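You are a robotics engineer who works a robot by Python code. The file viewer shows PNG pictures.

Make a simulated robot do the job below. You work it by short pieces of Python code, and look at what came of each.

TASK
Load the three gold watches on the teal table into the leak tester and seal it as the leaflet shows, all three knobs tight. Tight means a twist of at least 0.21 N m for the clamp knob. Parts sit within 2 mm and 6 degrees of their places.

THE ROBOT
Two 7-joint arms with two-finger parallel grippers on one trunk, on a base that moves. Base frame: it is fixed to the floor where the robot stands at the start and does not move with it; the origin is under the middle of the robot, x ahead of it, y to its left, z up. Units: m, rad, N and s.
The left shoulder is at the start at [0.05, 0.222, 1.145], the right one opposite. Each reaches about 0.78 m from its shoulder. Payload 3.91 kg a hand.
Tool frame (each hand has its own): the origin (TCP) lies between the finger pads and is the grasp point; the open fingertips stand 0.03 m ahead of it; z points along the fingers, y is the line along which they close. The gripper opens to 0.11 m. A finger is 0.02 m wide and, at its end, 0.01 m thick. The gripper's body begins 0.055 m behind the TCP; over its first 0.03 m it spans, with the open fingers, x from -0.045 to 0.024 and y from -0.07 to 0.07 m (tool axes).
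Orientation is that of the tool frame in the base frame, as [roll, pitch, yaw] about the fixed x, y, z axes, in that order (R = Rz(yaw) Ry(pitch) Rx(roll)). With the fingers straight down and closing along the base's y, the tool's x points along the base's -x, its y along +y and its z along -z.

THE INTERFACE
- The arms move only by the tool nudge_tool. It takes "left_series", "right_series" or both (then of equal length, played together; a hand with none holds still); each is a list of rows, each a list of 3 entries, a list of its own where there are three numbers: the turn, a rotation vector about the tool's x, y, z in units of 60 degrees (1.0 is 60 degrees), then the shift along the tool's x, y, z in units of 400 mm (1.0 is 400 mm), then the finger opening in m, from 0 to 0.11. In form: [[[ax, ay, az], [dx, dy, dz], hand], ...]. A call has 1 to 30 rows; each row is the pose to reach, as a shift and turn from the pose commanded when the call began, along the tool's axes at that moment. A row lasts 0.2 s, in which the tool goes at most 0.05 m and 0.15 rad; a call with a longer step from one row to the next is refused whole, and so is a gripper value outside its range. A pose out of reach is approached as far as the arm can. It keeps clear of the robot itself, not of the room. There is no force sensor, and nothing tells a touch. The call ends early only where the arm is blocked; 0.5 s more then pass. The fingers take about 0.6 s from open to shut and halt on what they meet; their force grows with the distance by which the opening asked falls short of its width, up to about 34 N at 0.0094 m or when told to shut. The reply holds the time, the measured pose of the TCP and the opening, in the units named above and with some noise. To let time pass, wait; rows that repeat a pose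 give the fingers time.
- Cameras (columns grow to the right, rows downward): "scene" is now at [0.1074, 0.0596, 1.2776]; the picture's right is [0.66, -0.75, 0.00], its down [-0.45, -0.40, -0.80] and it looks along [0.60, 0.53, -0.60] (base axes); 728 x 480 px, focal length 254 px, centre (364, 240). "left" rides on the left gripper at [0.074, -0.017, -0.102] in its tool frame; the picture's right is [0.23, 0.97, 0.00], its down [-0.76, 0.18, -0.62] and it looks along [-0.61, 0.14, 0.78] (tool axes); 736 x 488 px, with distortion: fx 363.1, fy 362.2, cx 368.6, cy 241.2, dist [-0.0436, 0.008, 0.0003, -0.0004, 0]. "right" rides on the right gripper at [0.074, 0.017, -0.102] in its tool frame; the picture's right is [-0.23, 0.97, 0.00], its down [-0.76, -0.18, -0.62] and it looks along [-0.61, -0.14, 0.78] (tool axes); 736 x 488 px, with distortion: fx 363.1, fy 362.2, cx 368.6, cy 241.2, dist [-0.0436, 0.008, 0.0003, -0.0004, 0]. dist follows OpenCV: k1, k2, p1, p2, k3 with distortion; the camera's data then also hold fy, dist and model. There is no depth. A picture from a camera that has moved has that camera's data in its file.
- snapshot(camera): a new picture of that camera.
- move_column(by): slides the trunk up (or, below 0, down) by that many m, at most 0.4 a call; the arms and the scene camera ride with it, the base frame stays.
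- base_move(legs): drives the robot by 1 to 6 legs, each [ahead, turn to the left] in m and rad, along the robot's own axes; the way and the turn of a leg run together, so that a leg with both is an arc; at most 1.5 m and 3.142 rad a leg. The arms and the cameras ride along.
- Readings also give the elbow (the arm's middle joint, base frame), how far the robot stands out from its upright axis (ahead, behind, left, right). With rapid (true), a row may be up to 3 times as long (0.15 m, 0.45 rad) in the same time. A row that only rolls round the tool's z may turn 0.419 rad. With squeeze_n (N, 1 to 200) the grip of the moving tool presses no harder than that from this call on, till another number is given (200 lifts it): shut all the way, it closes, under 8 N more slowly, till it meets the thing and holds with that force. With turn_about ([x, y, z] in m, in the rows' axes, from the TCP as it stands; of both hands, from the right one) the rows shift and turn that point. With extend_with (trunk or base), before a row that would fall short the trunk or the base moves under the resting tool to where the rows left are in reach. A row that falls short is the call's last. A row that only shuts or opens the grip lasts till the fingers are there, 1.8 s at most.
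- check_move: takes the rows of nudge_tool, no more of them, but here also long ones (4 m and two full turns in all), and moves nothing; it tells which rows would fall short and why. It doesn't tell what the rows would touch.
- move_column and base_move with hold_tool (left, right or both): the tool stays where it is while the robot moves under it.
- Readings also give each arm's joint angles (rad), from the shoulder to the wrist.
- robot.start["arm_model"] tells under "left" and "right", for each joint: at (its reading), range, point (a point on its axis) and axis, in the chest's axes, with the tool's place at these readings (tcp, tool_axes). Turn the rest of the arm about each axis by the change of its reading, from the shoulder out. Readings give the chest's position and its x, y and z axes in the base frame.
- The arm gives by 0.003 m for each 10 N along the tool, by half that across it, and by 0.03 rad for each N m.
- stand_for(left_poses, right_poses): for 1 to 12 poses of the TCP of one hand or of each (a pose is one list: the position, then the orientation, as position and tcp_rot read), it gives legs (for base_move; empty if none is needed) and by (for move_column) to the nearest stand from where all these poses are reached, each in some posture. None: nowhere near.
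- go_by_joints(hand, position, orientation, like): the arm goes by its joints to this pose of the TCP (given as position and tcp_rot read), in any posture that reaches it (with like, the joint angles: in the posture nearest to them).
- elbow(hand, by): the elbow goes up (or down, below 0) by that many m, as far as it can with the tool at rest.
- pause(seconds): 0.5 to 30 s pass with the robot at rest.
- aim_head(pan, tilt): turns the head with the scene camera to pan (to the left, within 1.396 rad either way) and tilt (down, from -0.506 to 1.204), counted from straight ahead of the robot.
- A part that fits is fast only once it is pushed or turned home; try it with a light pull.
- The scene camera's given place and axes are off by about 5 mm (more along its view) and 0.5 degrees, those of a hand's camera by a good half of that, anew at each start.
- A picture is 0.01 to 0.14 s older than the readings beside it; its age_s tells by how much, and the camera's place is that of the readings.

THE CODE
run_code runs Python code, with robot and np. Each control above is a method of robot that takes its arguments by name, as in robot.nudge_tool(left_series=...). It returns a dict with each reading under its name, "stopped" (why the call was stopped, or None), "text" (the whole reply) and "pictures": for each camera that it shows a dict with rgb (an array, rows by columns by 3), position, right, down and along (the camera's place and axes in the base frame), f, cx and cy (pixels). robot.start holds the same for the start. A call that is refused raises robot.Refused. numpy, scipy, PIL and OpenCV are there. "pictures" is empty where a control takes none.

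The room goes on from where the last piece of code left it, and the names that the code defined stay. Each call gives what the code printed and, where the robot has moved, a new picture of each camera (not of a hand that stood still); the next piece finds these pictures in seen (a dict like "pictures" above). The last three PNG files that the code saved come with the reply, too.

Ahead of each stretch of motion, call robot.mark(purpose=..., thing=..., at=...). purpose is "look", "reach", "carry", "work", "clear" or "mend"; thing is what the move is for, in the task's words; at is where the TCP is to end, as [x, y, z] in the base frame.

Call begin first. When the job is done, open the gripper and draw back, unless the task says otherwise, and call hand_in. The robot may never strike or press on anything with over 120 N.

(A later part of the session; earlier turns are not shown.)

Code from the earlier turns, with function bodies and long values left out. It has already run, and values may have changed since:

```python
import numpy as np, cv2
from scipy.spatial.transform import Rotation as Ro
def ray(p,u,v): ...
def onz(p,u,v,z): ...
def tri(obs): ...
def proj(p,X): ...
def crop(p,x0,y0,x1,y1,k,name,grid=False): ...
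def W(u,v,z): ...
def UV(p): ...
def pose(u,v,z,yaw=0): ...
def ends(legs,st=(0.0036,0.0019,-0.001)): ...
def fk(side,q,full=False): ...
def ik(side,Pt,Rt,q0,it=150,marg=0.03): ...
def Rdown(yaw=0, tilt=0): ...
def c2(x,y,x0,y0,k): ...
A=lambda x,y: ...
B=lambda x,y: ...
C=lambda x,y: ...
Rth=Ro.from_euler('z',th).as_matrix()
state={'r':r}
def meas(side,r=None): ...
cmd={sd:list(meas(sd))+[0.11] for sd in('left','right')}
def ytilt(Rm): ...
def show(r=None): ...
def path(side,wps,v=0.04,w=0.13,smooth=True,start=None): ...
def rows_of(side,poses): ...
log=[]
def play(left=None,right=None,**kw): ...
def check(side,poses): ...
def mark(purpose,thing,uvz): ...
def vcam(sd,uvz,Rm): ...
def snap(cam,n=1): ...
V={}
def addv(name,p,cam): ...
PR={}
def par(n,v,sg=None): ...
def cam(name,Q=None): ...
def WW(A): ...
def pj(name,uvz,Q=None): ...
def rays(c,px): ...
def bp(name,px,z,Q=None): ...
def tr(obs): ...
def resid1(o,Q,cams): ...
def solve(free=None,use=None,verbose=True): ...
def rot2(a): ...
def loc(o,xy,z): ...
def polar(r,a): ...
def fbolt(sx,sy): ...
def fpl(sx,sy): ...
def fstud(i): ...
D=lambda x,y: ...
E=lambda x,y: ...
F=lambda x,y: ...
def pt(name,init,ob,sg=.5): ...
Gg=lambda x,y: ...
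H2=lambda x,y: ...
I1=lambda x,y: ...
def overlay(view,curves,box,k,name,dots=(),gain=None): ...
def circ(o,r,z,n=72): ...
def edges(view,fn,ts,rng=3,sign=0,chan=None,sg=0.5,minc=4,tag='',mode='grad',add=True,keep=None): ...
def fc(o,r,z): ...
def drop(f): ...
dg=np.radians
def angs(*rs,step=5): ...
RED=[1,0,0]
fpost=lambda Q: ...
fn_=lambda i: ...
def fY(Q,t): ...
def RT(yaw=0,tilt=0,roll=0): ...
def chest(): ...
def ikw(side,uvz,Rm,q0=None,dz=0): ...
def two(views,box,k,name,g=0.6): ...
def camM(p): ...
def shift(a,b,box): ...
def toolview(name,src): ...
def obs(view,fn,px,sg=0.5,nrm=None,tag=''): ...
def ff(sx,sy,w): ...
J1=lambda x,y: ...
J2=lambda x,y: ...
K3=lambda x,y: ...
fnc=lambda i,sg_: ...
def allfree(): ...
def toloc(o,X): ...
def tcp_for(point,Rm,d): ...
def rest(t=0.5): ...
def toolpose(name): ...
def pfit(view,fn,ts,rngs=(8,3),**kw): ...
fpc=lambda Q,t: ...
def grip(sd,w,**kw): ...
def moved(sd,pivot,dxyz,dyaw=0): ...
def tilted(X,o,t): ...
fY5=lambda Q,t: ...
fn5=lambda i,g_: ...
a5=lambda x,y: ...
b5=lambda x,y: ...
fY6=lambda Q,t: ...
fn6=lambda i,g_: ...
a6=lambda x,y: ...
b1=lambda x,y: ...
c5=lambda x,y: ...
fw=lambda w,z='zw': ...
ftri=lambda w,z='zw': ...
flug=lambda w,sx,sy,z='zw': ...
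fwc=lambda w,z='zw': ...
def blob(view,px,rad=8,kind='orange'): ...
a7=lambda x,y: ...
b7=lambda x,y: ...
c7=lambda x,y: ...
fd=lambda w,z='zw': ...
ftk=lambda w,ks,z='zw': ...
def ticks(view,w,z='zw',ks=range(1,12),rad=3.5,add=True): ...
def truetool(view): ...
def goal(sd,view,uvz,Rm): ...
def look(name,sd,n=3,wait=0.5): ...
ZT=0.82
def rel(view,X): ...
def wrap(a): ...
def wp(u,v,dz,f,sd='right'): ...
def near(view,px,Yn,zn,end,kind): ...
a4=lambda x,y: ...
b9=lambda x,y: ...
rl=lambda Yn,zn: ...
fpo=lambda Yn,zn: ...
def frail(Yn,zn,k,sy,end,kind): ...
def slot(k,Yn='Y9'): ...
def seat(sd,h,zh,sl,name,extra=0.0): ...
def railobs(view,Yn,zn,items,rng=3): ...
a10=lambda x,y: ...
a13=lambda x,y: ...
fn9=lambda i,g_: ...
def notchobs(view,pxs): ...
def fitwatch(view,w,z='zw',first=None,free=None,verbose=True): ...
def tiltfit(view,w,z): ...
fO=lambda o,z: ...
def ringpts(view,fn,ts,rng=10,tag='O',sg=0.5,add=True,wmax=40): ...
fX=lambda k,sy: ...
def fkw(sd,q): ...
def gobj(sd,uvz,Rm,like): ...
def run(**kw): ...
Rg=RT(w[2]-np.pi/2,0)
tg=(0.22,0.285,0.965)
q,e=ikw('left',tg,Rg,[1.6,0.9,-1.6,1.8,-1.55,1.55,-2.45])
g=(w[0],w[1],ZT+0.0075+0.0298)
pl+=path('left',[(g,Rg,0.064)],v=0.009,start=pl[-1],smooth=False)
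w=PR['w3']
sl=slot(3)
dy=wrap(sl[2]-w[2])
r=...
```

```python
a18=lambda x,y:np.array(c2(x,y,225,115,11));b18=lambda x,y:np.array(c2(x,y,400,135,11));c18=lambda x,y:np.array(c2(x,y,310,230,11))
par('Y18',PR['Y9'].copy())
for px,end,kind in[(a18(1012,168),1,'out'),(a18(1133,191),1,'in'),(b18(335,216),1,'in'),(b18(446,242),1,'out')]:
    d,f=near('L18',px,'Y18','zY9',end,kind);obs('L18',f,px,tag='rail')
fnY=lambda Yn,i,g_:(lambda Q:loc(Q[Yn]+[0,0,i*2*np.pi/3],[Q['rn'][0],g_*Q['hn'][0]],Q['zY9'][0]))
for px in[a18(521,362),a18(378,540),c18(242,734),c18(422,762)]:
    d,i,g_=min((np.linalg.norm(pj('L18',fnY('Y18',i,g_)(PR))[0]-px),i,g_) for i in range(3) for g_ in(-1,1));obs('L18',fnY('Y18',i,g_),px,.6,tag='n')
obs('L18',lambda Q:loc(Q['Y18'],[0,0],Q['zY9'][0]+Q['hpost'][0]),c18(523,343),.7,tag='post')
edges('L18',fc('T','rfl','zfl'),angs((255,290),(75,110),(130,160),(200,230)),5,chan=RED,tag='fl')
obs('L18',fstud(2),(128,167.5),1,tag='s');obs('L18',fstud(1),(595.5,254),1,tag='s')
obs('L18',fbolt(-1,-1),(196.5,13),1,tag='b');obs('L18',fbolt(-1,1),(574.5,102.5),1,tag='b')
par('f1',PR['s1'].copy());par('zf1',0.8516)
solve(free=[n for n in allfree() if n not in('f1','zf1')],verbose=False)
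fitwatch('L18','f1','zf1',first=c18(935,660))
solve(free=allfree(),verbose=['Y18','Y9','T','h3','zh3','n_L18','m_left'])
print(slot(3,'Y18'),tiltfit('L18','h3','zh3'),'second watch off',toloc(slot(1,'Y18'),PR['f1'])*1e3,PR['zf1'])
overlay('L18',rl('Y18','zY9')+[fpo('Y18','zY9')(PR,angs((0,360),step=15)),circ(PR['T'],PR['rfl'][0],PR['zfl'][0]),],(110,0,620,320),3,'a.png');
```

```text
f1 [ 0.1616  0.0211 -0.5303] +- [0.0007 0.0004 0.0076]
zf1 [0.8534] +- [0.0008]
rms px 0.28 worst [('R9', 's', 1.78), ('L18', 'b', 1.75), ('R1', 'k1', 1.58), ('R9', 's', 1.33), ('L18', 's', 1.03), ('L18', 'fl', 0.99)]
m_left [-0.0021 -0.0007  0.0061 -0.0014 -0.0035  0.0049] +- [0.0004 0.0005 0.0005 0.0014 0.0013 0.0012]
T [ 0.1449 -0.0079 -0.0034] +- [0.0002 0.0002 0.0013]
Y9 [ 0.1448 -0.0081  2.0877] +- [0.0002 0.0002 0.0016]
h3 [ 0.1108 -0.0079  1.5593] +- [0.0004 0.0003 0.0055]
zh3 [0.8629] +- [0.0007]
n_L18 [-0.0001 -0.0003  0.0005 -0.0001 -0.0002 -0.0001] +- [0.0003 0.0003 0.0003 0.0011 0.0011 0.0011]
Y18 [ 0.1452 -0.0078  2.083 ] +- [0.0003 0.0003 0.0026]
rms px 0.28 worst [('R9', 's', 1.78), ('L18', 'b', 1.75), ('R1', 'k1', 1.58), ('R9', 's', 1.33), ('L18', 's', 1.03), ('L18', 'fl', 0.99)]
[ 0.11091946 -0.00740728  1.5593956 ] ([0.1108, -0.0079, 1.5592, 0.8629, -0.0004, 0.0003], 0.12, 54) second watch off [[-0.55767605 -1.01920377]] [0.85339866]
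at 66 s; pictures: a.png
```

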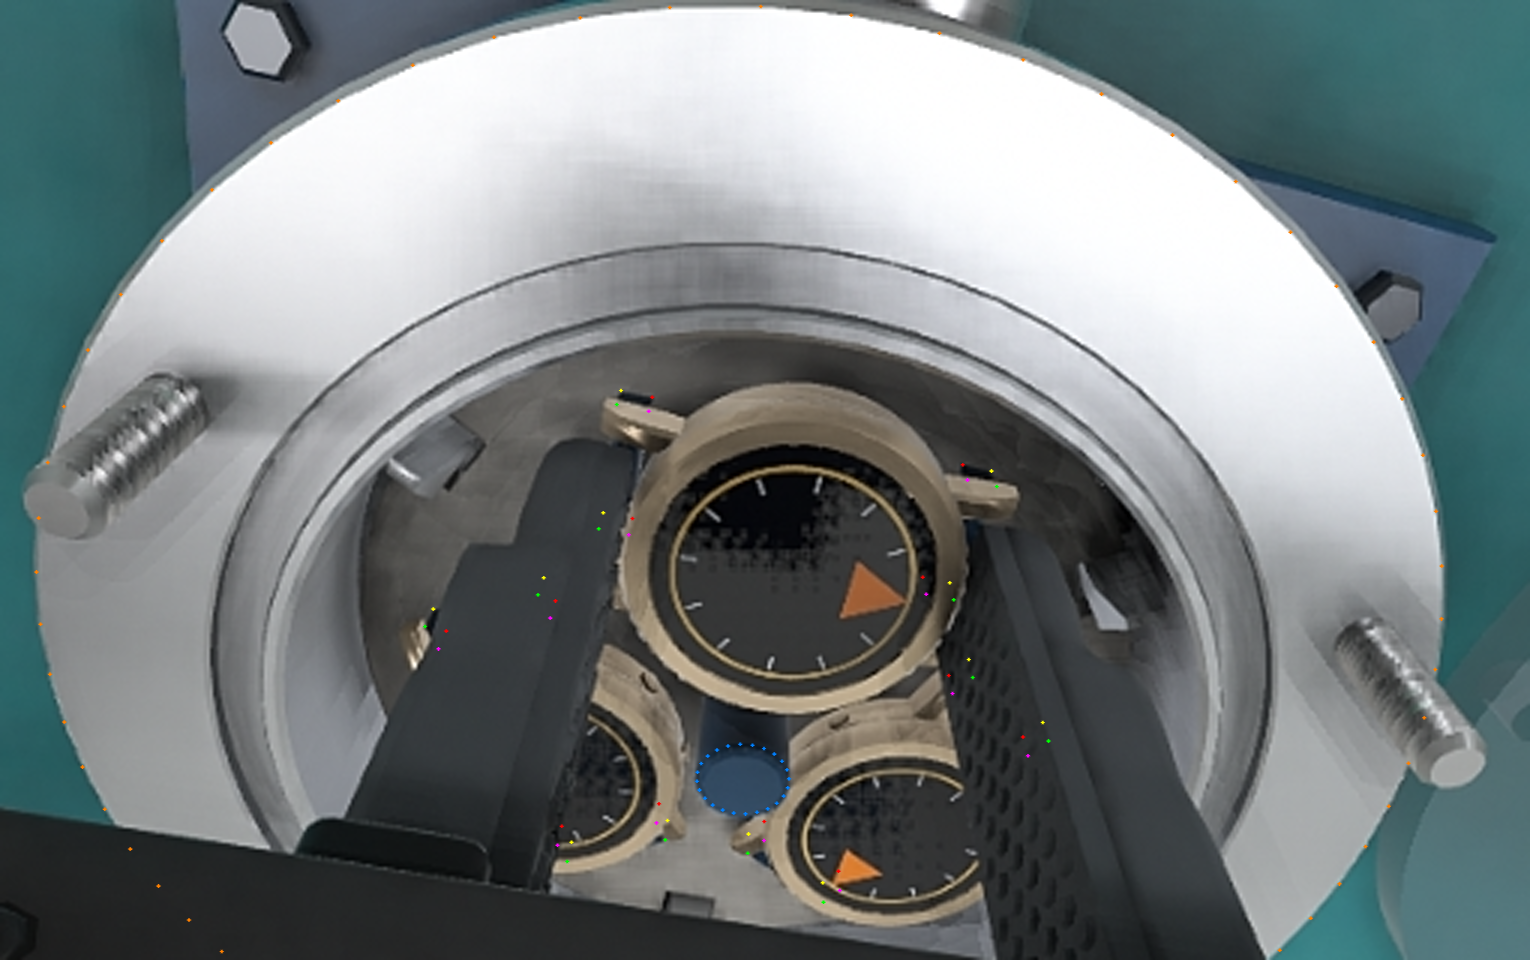

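```python
r=seat('left','h3','zh3',slot(3,'Y18'),'the third gold watch',extra=0.0004);look('L19','left');show()
par('s3',slot(3,'Y18'));par('zs3',0.8516)
edges('L19',fc('T','rfl','zfl'),angs((255,290),(75,110),(130,160),(200,230)),5,chan=RED,tag='fl')
fitwatch('L19','f1','zf1',verbose=False)
fitwatch('L19','s3','zs3',first=(397,196))
print('off',toloc(slot(3,'Y18'),PR['s3'])*1e3,np.degrees(PR['s3'][2]-slot(3,'Y18')[2]),PR['zs3']-PR['zY9']-(PR['zw']-ZT),tiltfit('L19','s3','zs3'),rel('L19',[*PR['s3'][:2],PR['zs3'][0]]),PR['zf1'])
overlay('L19',rl('Y18','zY9')+[fpo('Y18','zY9')(PR,angs((0,360),step=15))],(200,80,540,330),4,'a.png');
```

```text
corr [0.0002 0.0005] 0.0001 -0.0114
left uvz [ 0.1108 -0.0078  0.8755] yaw,tilt,roll [-0.012 -0.002 -0.004] w 0.0434 err mm [ 0.3  0.  -0.4] rot [-0.004  0.002 -0.003] q [1.403, 0.124, -1.698, 1.908, -1.773, 1.482, -1.478]
right uvz [ 0.2248 -0.1933  0.8776] yaw,tilt,roll [0.791 0.002 0.005] w 0.0224 err mm [ 2.3 -1.1 -0.4] rot [0.005 0.002 0.006] q [1.604, 1.028, -1.89, 2.021, -1.679, 1.3, -2.8]
t 67.5 stopped None chest z 1.1459
s3 [ 0.1111 -0.0074  1.559 ] +- [0.0004 0.0003 0.0055]
zs3 [0.8528] +- [0.0007]
rms px 0.29 worst [('L18', 'b', 1.84), ('R9', 's', 1.81), ('R1', 'k1', 1.56), ('R9', 's', 1.32), ('L18', 'fl', 1.02), ('L18', 's', 1.01)]
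off [[-0.05697106 -0.16021011]] -0.045573591015350974 [0.00085189] ([0.1111, -0.0074, 1.558, 0.8528, -0.0012, -0.0027], 0.13, 54) [[-0.35 -0.05 23.56]] [0.85429398]
at 68 s; pictures: scene, left, a.png
```

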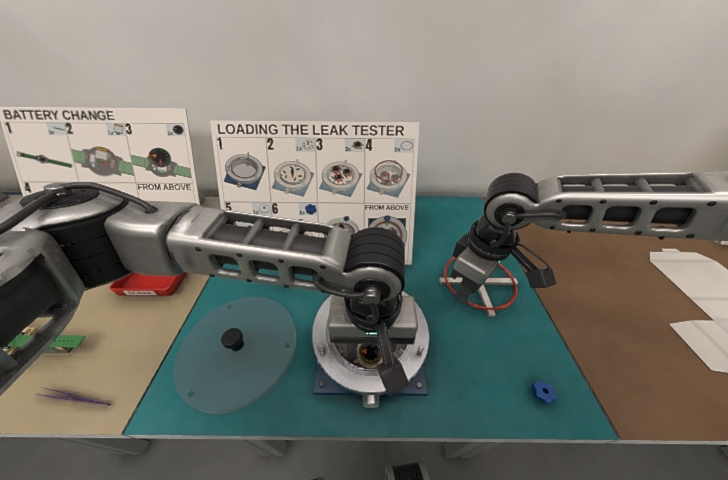

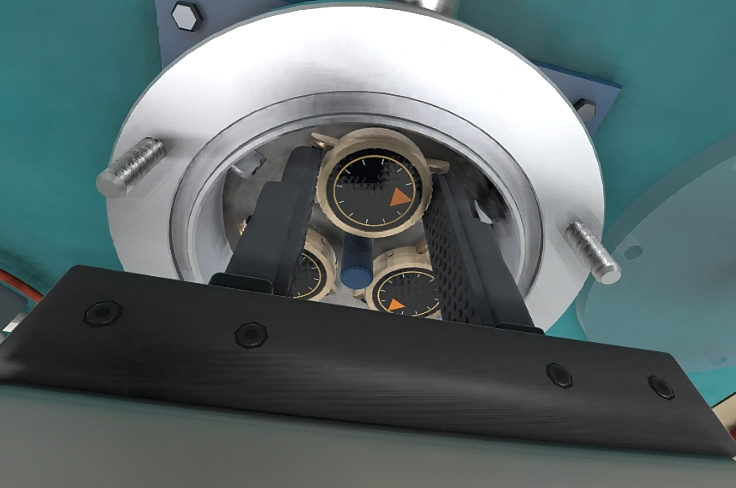

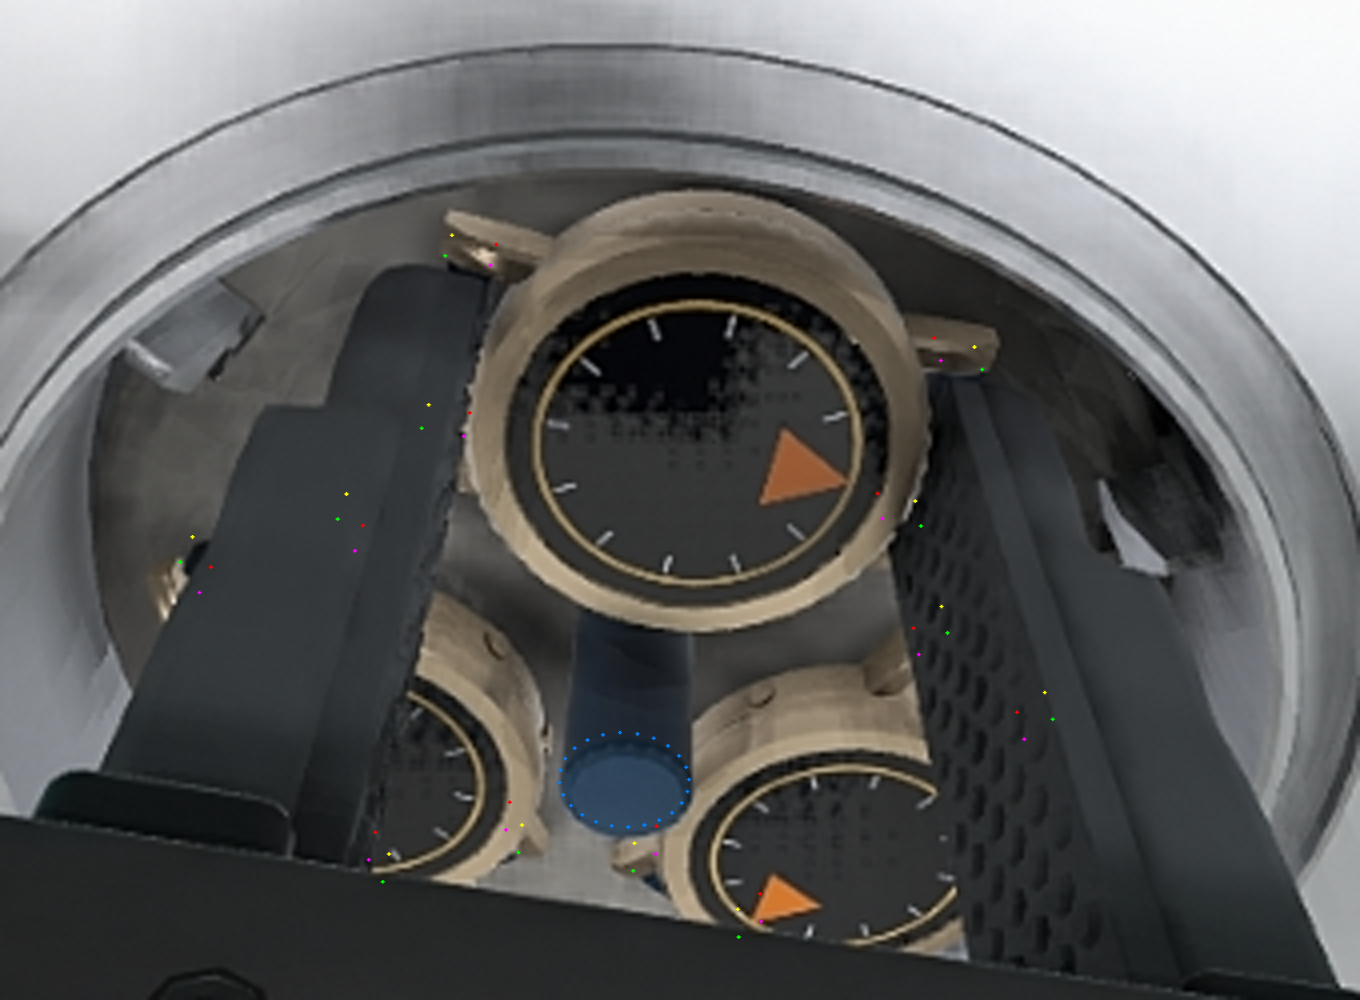

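```python
print(ringpts('R15',fO('O','zO'),angs((15,80),(100,140),(195,260),(285,350),step=7),20))
solve(free=allfree(),verbose=['O','zO','rO'])
print(rel('R15',[[PR['O'][0],PR['O'][1],PR['zO'][0]]]),ytilt(truetool('R15')[1]))
crop(V['L16'],0,0,290,270,5,'a.png',20)
crop(V['L16'],90,135,180,215,10,'b.png',10)
```

```text
(30, np.float64(0.006816487441064404))
O [ 0.2732 -0.2428] +- [0.0005 0.0004]
zO [0.8326] +- [0.0007]
rO [0.071] +- [0.0002]
rms px 0.29 worst [('R9', 's', 1.85), ('L18', 'b', 1.83), ('R1', 'k1', 1.56), ('R9', 's', 1.32), ('L18', 's', 1.04), ('L18', 'fl', 1.02)]
[[ 30.48 -63.59  44.31]] (0.7905445852743395, -0.0020114387689926776, 0.004475089025691668)
at 68 s; pictures: a.png, b.png
```

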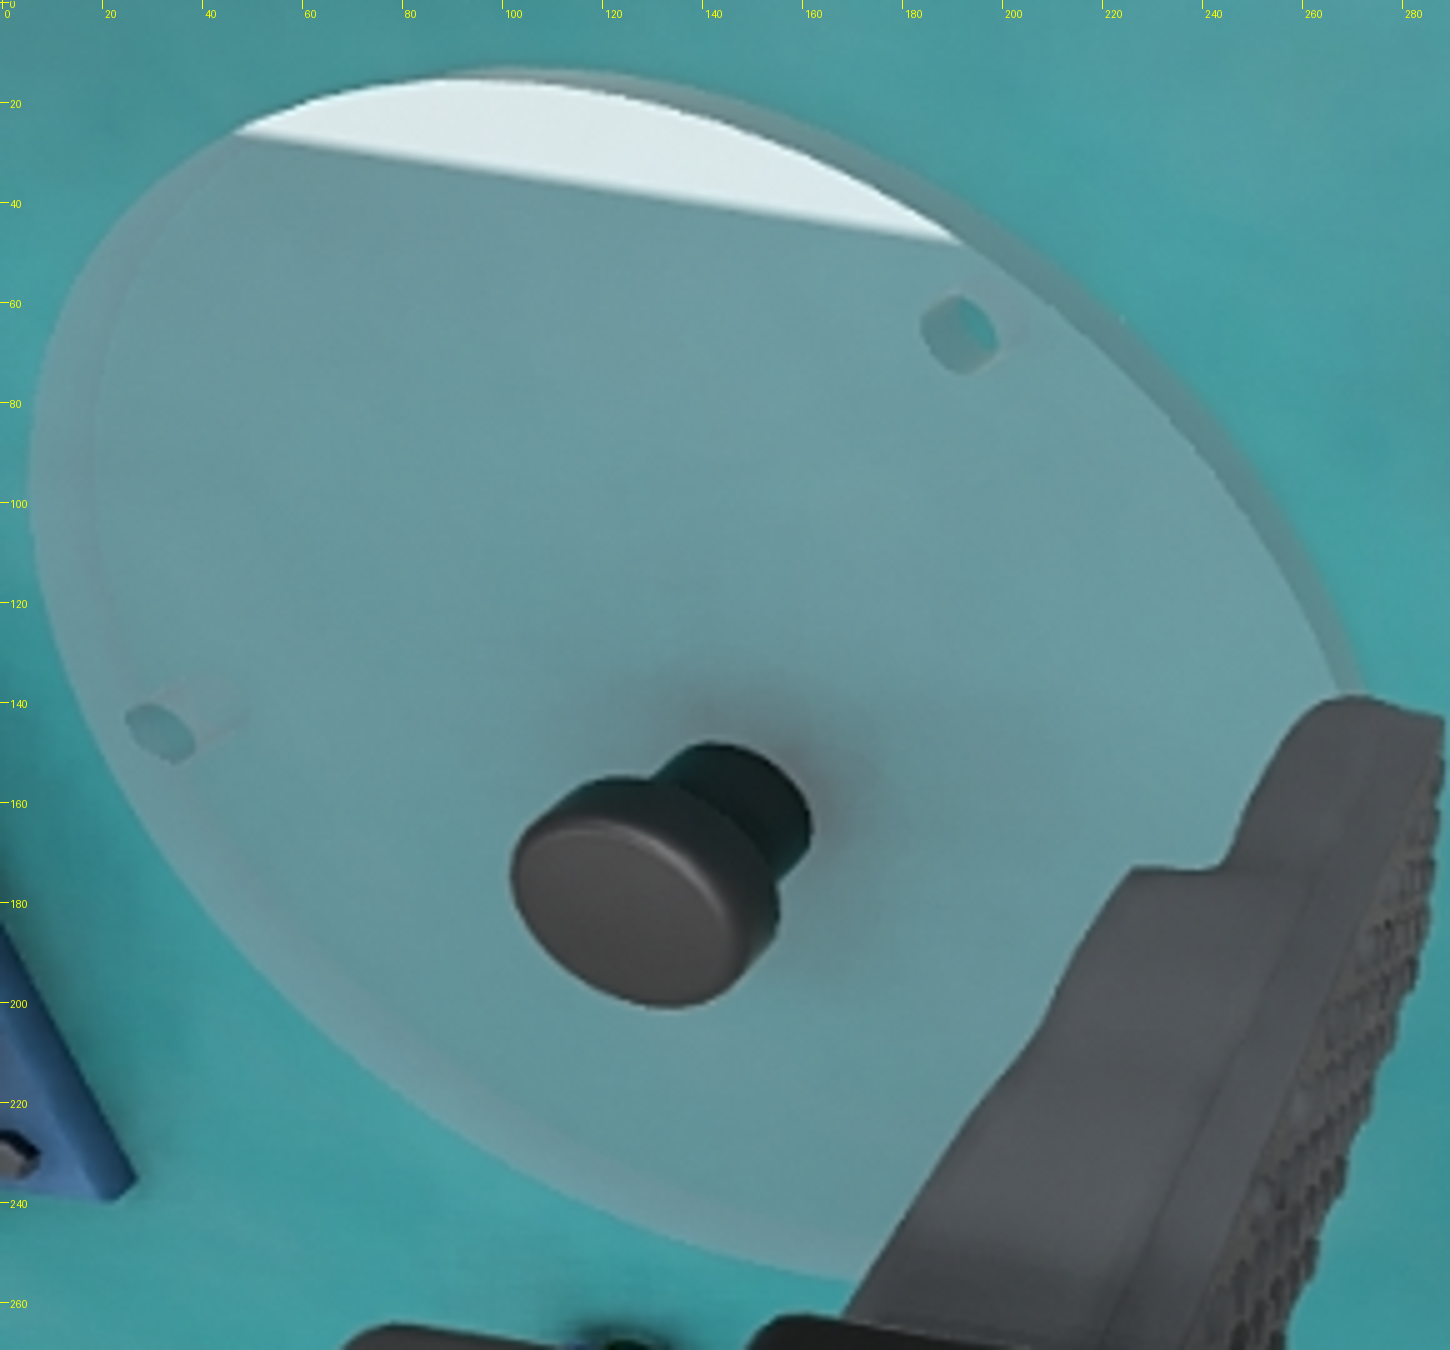

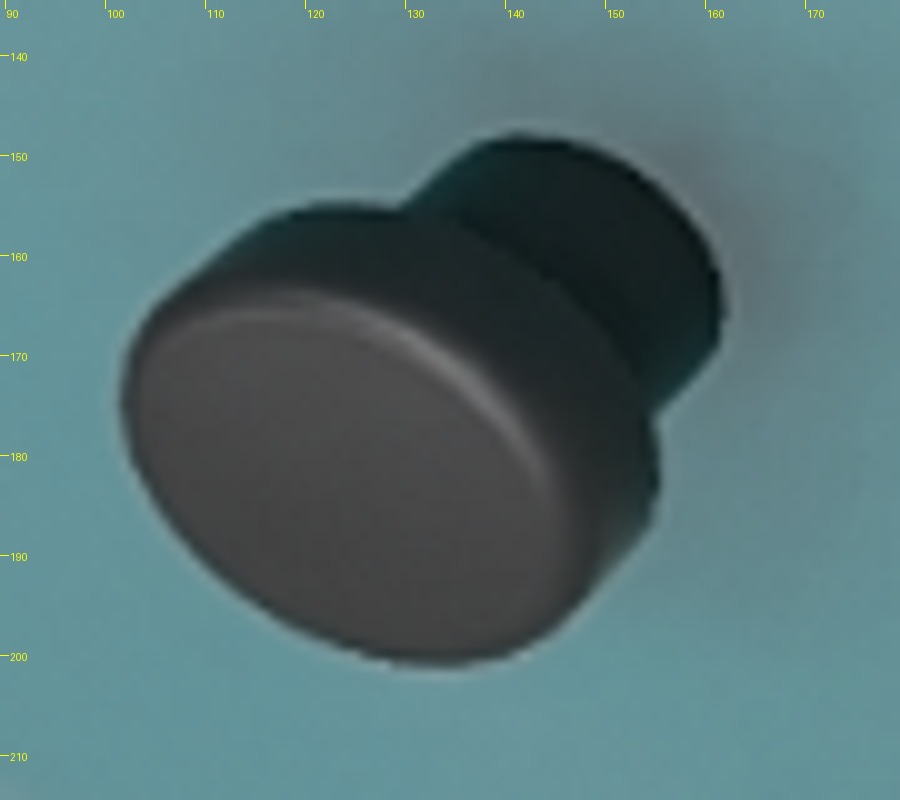

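```python
def rel(view,X):
    p,Rv=truetool(view);return ((np.atleast_2d(X)-p)@(Rth.T@Rv)*1e3).round(2)
print(rel('R15',[[PR['O'][0],PR['O'][1],PR['zO'][0]]]))
a16=lambda x,y:np.array(c2(x,y,0,0,5));b16=lambda x,y:np.array(c2(x,y,90,135,10))
par('D',[0.129,0.221,dg(-90)]);par('zD',0.83);par('rh',0.0864);par('hD',0.032);par('rD',0.097)
fh=lambda i,D_='D',z='zD':(lambda Q:loc(Q[D_],polar(Q['rh'][0],i*2*np.pi/3),Q[z][0]))
fk_=lambda D_='D',z='zD':(lambda Q:loc(Q[D_],[0,0],Q[z][0]+Q['hD'][0]))
drop(lambda o:o[5]=='lidk');PR.pop('lidk')
obs('L16',fh(0),a16(160,733),tag='h');obs('L16',fh(2),a16(959,334),tag='h');obs('L16',fk_(),b16(352,480),.8,tag='lk')
obs('L1',fh(0),F(202,409),tag='h');obs('L1',fh(2),F(787,310),tag='h');obs('L1',fh(1),F(618,771),tag='h');obs('L1',fk_(),F(521,577),.7,tag='lk')
obs('R1',fh(0),(448.5,99),.8,tag='h');obs('R1',fk_(),(547.5,99),.8,tag='lk')
obs('S1',fh(0),A(637,827),tag='h');obs('S1',fh(1),A(345,631),tag='h');obs('S1',fk_(),A(357,785),.7,tag='lk')
obs('L18',fh(0),(622.5,239.5),.8,tag='h');obs('L19',fh(0),(632.5,251.5),.8,tag='h')
FIX=('zt','rgo','lug','rw','rpost','rD')
solve(free=allfree(),verbose=['D','zD','rh','hD'])
fD=lambda D_='D',z='zD':(lambda Q,t:loc(np.r_[Q[D_][:2],0],polar(Q['rD'][0],t),Q[z][0]))
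D_=PR['D'];zD=PR['zD'][0];hD=PR['hD'][0]
overlay('L16',[circ(D_,.097,zD),circ(D_,.097,ZT),circ(D_,.015,zD+hD-.001,24),circ(D_,.015,zD+hD-.011,24),circ(D_,.01,zD,24)]+[circ(fh(i)(PR)[0],.0045,zD,12) for i in range(3)],(0,0,290,270),5,'a.png');
```

```text
[[  0.76 -70.57  44.22]]
D [ 0.128   0.2199 -1.5728] +- [0.0004 0.0004 0.0023]
zD [0.8329] +- [0.0006]
rh [0.0861] +- [0.0002]
hD [0.0322] +- [0.0007]
rms px 0.29 worst [('R9', 's', 1.87), ('L18', 'b', 1.85), ('R1', 'k1', 1.56), ('R1', 'h', 1.4), ('R9', 's', 1.33), ('L18', 'fl', 1.02)]
at 68 s; pictures: a.png
```

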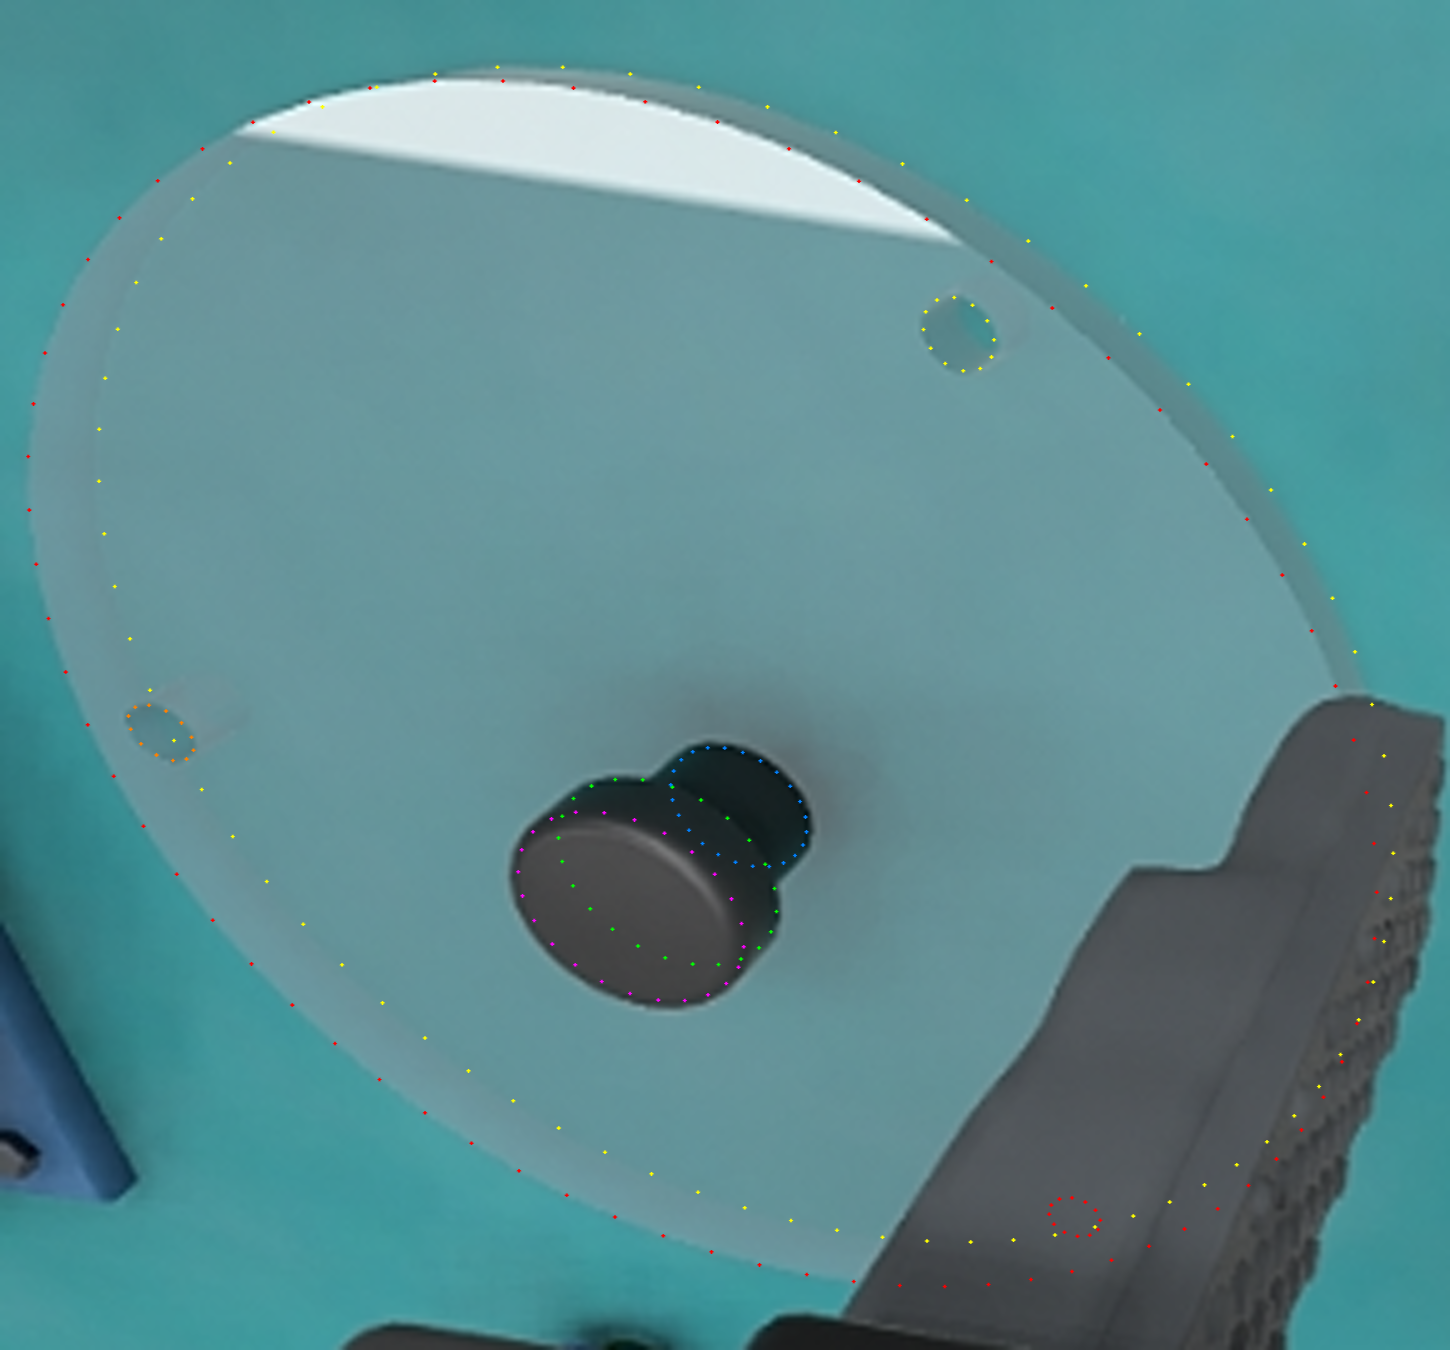

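```python
p0=UV(cmd['left'][0]);R0_=cmd['left'][1]
mark('clear','the third gold watch',(p0[0],p0[1],p0[2]+0.06))
grip('left',0.05)
D_=PR['D'];Rg=RT(dg(30),0);g=(D_[0],D_[1],0.870)
pl=path('left',[((p0[0],p0[1],p0[2]+0.04),R0_,0.05),((p0[0]+0.005,p0[1]+0.018,0.942),RT(0.03,0),0.05),((D_[0],D_[1]-0.04,0.942),RT(0.47,0),0.05),((D_[0],D_[1],0.91),Rg,0.05),((D_[0],D_[1],0.885),Rg,0.05)],v=0.032)
pl+=path('left',[(g,Rg,0.05)],v=0.009,start=pl[-1],smooth=False)
O=PR['O'];a=dg(135);go=(O[0]+.071*np.cos(a),O[1]+.071*np.sin(a),PR['zO'][0]-0.0022+0.0296)
go,Ro_=goal('right','R15',go,RT(a-np.pi/2,0))
pr_=[tuple(cmd['right'])]*(len(pl)-4)+path('right',[(go,Ro_,0.02)],v=0.005,smooth=False)
mark('reach','the lid (left hand) and the seal ring (right hand)',g)
r=run(left=pl,right=pr_);look('R20','right');show();look('L20','left',wait=0);look('S20','scene',wait=0)
print(ringpts('R20',fO('O','zO'),angs((15,80),(100,130),(195,260),(285,350),step=7),20))
solve(free=allfree(),verbose=['O','zO','rO'])
print(rel('R20',[[PR['O'][0],PR['O'][1],PR['zO'][0]]]),ytilt(truetool('R20')[1]))
crop(V['S20'],320,280,425,385,9,'b.png');crop(V['R20'],280,100,450,250,7,'a.png',10)
```

```text
left uvz [0.1267 0.2199 0.8697] yaw,tilt,roll [ 0.525  0.003 -0.001] w 0.0502 err mm [-1.3  0.  -0.3] rot [ 0.001 -0.003  0.002] q [1.375, 0.915, -1.682, 2.178, -1.826, 1.424, -1.456]
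right uvz [ 0.2225 -0.192   0.8502] yaw,tilt,roll [ 0.781  0.004 -0.003] w 0.02 err mm [0.8 0.1 6.3] rot [ 0.003 -0.     0.001] q [1.541, 1.009, -1.911, 1.997, -1.744, 1.243, -2.777]
t 72.5 stopped None chest z 1.1456
(25, np.float64(0.007272061395705556))
O [ 0.2735 -0.2429] +- [0.0004 0.0003]
zO [0.8324] +- [0.0007]
rO [0.071] +- [0.0002]
rms px 0.29 worst [('R9', 's', 1.87), ('L18', 'b', 1.84), ('R1', 'k1', 1.55), ('R1', 'h', 1.39), ('R9', 's', 1.3), ('L18', 'fl', 1.02)]
[[  0.09 -71.58  17.86]] (0.7818095232034898, 0.0014271187710685133, -0.00027774683293374053)
at 72 s; pictures: scene, right, left, b.png, a.png
```

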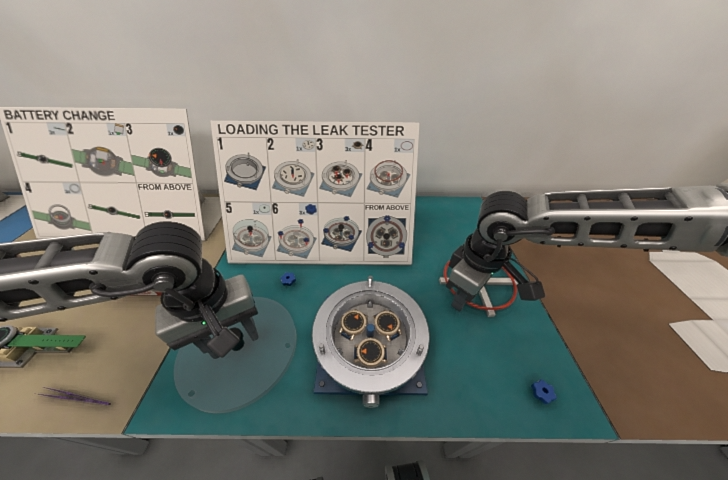

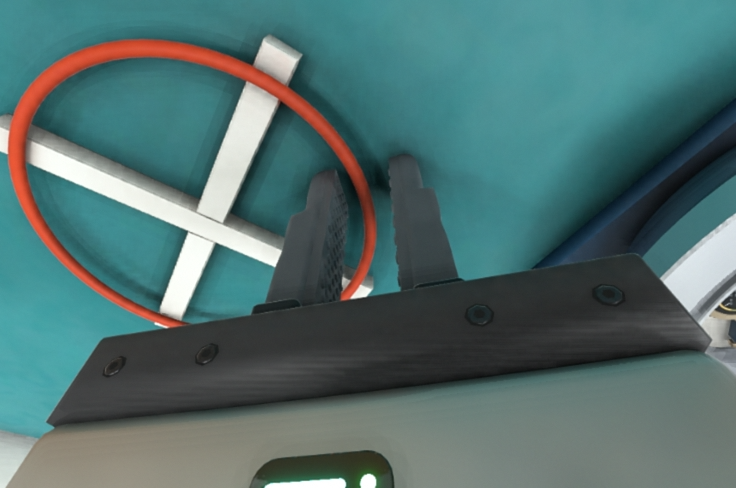

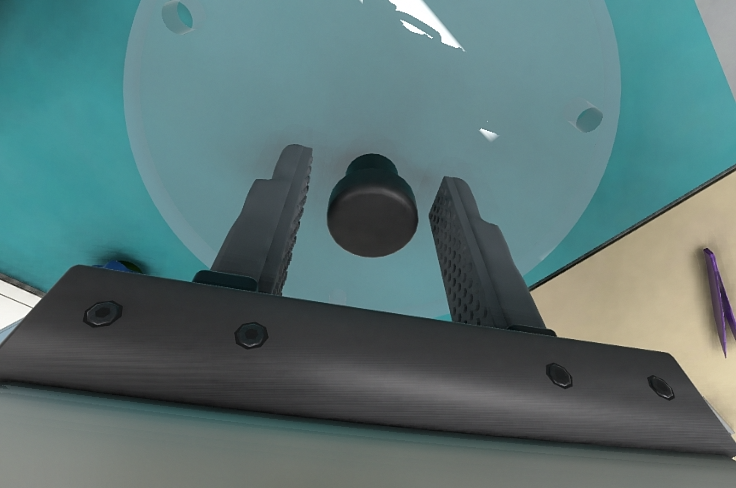

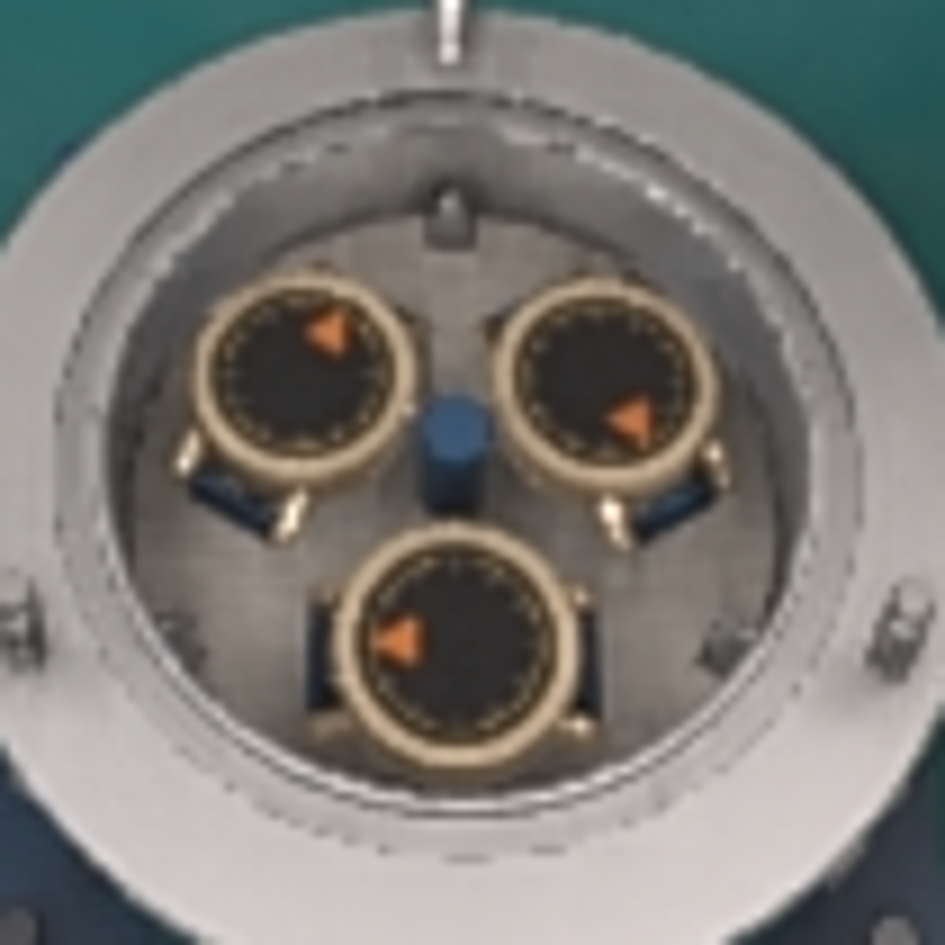

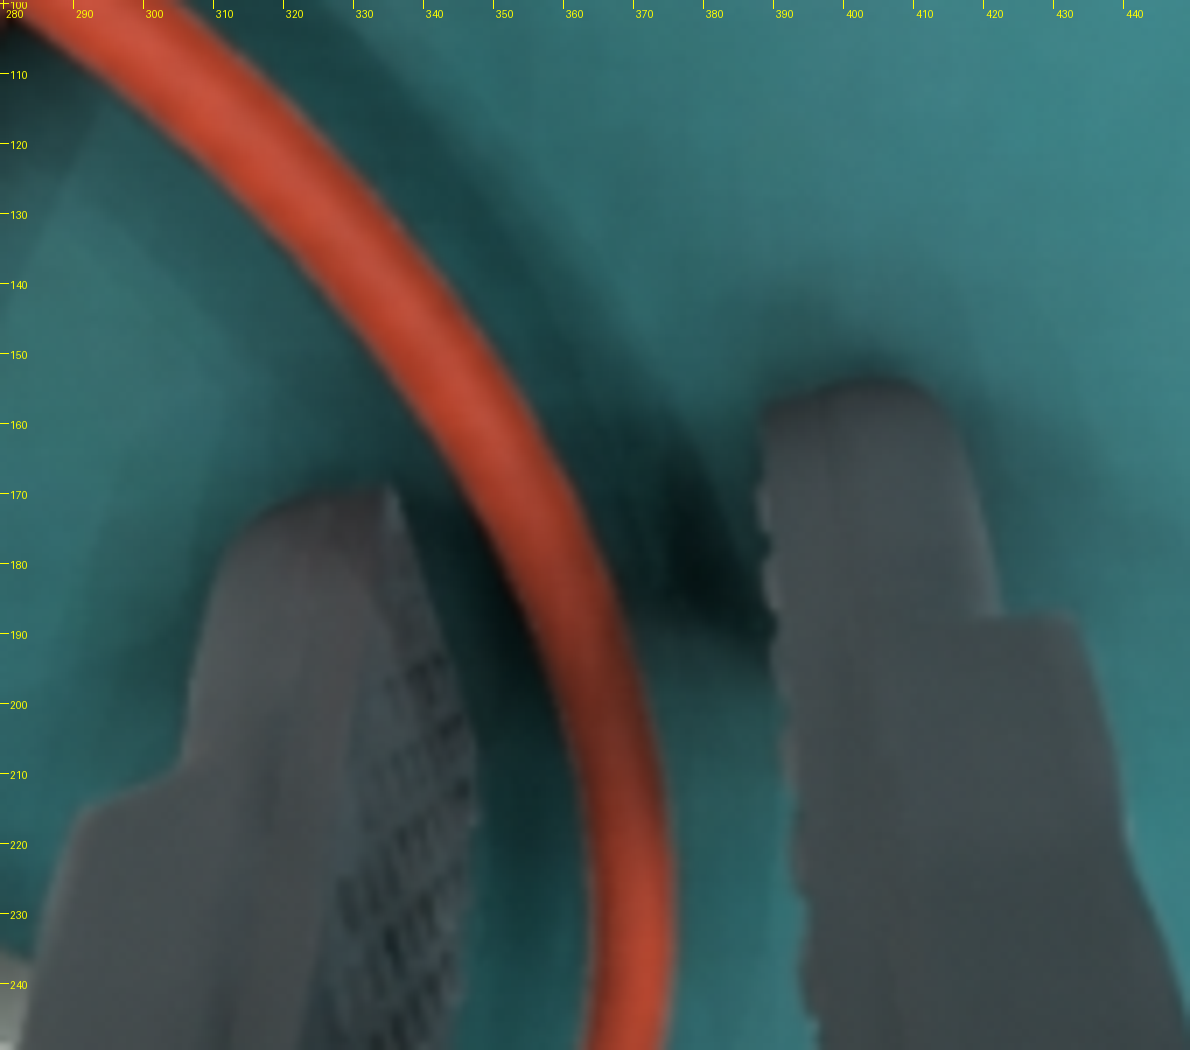

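```python
p0=UV(cmd['right'][0]);R0_=cmd['right'][1]
d=rel('R20',[[PR['O'][0],PR['O'][1],PR['zO'][0]]])[0]/1e3
dy=(Rth.T@R0_)[:,1]*(d[1]+0.071)
g=(p0[0]+dy[0],p0[1]+dy[1],0.8598)
mark('mend','the seal ring: raise the fingertips off the table to the cord',g)
r=run(right=path('right',[(g,R0_,0.018)],v=0.008,smooth=False));look('R21','right');show()
print(ringpts('R21',fO('O','zO'),angs((15,80),(100,130),(195,260),(285,350),step=7),20))
solve(free=allfree(),verbose=['O','zO','rO'])
print(rel('R21',[[PR['O'][0],PR['O'][1],PR['zO'][0]]]),ytilt(truetool('R21')[1]))
```

```text
left uvz [0.1284 0.2196 0.8698] yaw,tilt,roll [0.525 0.003 0.001] w 0.0502 err mm [ 0.4 -0.3 -0.2] rot [ 0.002 -0.002  0.002] q [1.377, 0.915, -1.681, 2.178, -1.824, 1.424, -1.456]
right uvz [ 0.2235 -0.193   0.8591] yaw,tilt,roll [ 0.78   0.005 -0.008] w 0.0183 err mm [ 1.4 -0.5 -0.7] rot [-0.    -0.004  0.   ] q [1.56, 1.019, -1.901, 2.016, -1.735, 1.265, -2.773]
t 74.0 stopped None chest z 1.1457
(27, np.float64(0.007074887088339461))
O [ 0.2736 -0.2431] +- [0.0004 0.0003]
zO [0.8324] +- [0.0006]
rO [0.0711] +- [0.0002]
rms px 0.29 worst [('R9', 's', 1.88), ('L18', 'b', 1.84), ('R1', 'k1', 1.54), ('R1', 'h', 1.4), ('R9', 's', 1.29), ('L18', 'fl', 1.02)]
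[[ -0.44 -71.52  27.43]] (0.7842369451426837, 0.003266108976293332, -0.006146090894751402)
at 74 s; pictures: scene, right
```

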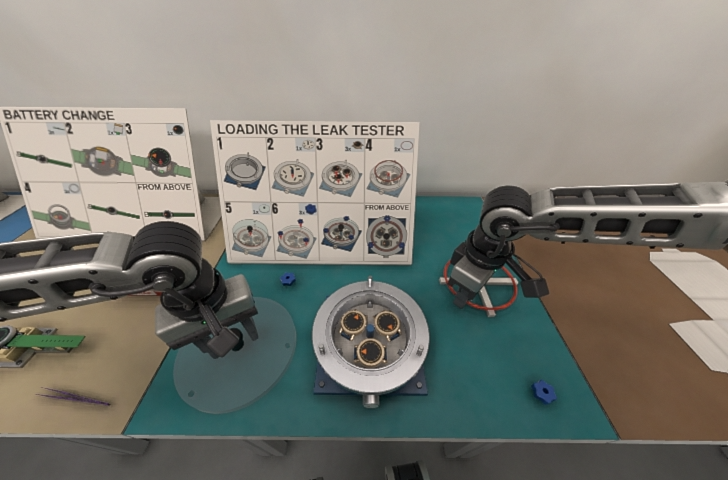

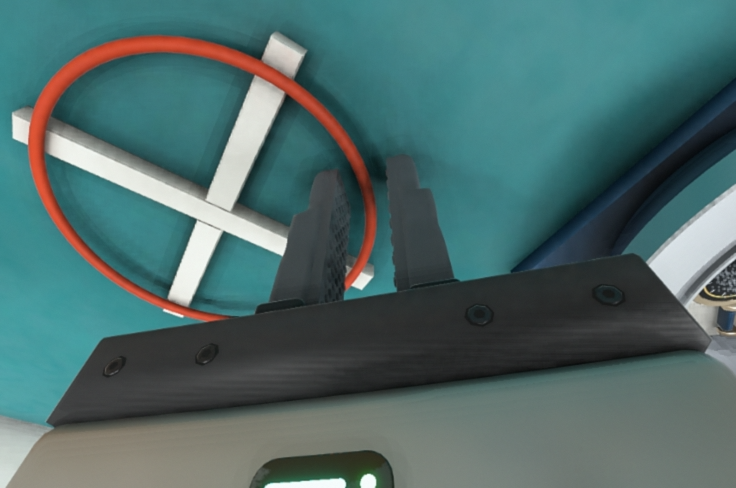

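```python
mark('reach','the seal ring',UV(cmd['right'][0]))
r=grip('right',0.0,squeeze_n=20);print(r['right_gripper_width'])
O=PR['O'];T=PR['T'];piv=(O[0],O[1],0.8324);dy=dg(25)
wps=[wp(O[0],O[1],0.02,0),wp(O[0]-0.02,O[1]+0.025,0.065,0.15)]
mark('carry','the seal ring',wp(T[0],T[1],0.042,1)[0])
cmd_ring=[c.copy() if hasattr(c,'copy') else c for c in cmd['right']]
wps2=[wp(O[0]-0.045,O[1]+0.07,0.08,0.35),wp(T[0]+0.012,T[1]-0.02,0.08,0.95),wp(T[0],T[1],0.066,1),wp(T[0],T[1],0.043,1)]
r=run(right=path('right',wps,v=0.025));look('R22','right',wait=0);show()
def fitring(view,name,c0,z0,ts,rng=20):
    par('O'+name,c0);par('zO'+name,z0);par('tO'+name,[0,0],0.1)
    f=lambda Q,t:tilted(loc(np.r_[Q['O'+name],0],polar(Q['rO'][0],t),Q['zO'+name][0]),Q['O'+name],Q['tO'+name])
    for it in range(2):
        drop(lambda o:o[5]=='O'+name);print(ringpts(view,f,ts,rng,tag='O'+name),end=' ')
        solve(free=['O'+name,'zO'+name,'tO'+name],verbose=False)
    return f
f22=fitring('R22','22',[O[0]-0.02,O[1]+0.025],0.8974,angs((30,135),(200,360),step=6),25)
print(PR['O22'],PR['zO22'],PR['tO22'],rel('R22',[[*PR['O22'],PR['zO22'][0]]]))
overlay('R22',[f22(PR,angs((0,360),step=3))],(0,0,450,340),3,'a.png');
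```

```text
0.0036
left uvz [0.1284 0.2196 0.8697] yaw,tilt,roll [0.525 0.003 0.001] w 0.0502 err mm [ 0.4 -0.3 -0.3] rot [ 0.002 -0.002  0.002] q [1.377, 0.915, -1.681, 2.178, -1.824, 1.424, -1.456]
right uvz [ 0.1992 -0.1718  0.9233] yaw,tilt,roll [ 0.844 -0.    -0.009] w 0.004 err mm [ 0.3 -0.8 -1.5] rot [-0.004 -0.002 -0.001] q [1.676, 1.019, -1.812, 2.15, -1.616, 1.417, -2.731]
t 76.5 stopped None chest z 1.1457
(29, np.float64(0.007509317289891341)) (30, np.float64(0.007417211685601623)) [ 0.25358472 -0.22086468] [0.89680416] [ 0.01659824 -0.00475369] [[  0.34 -72.67  28.49]]
at 77 s; pictures: scene, right, a.png
```

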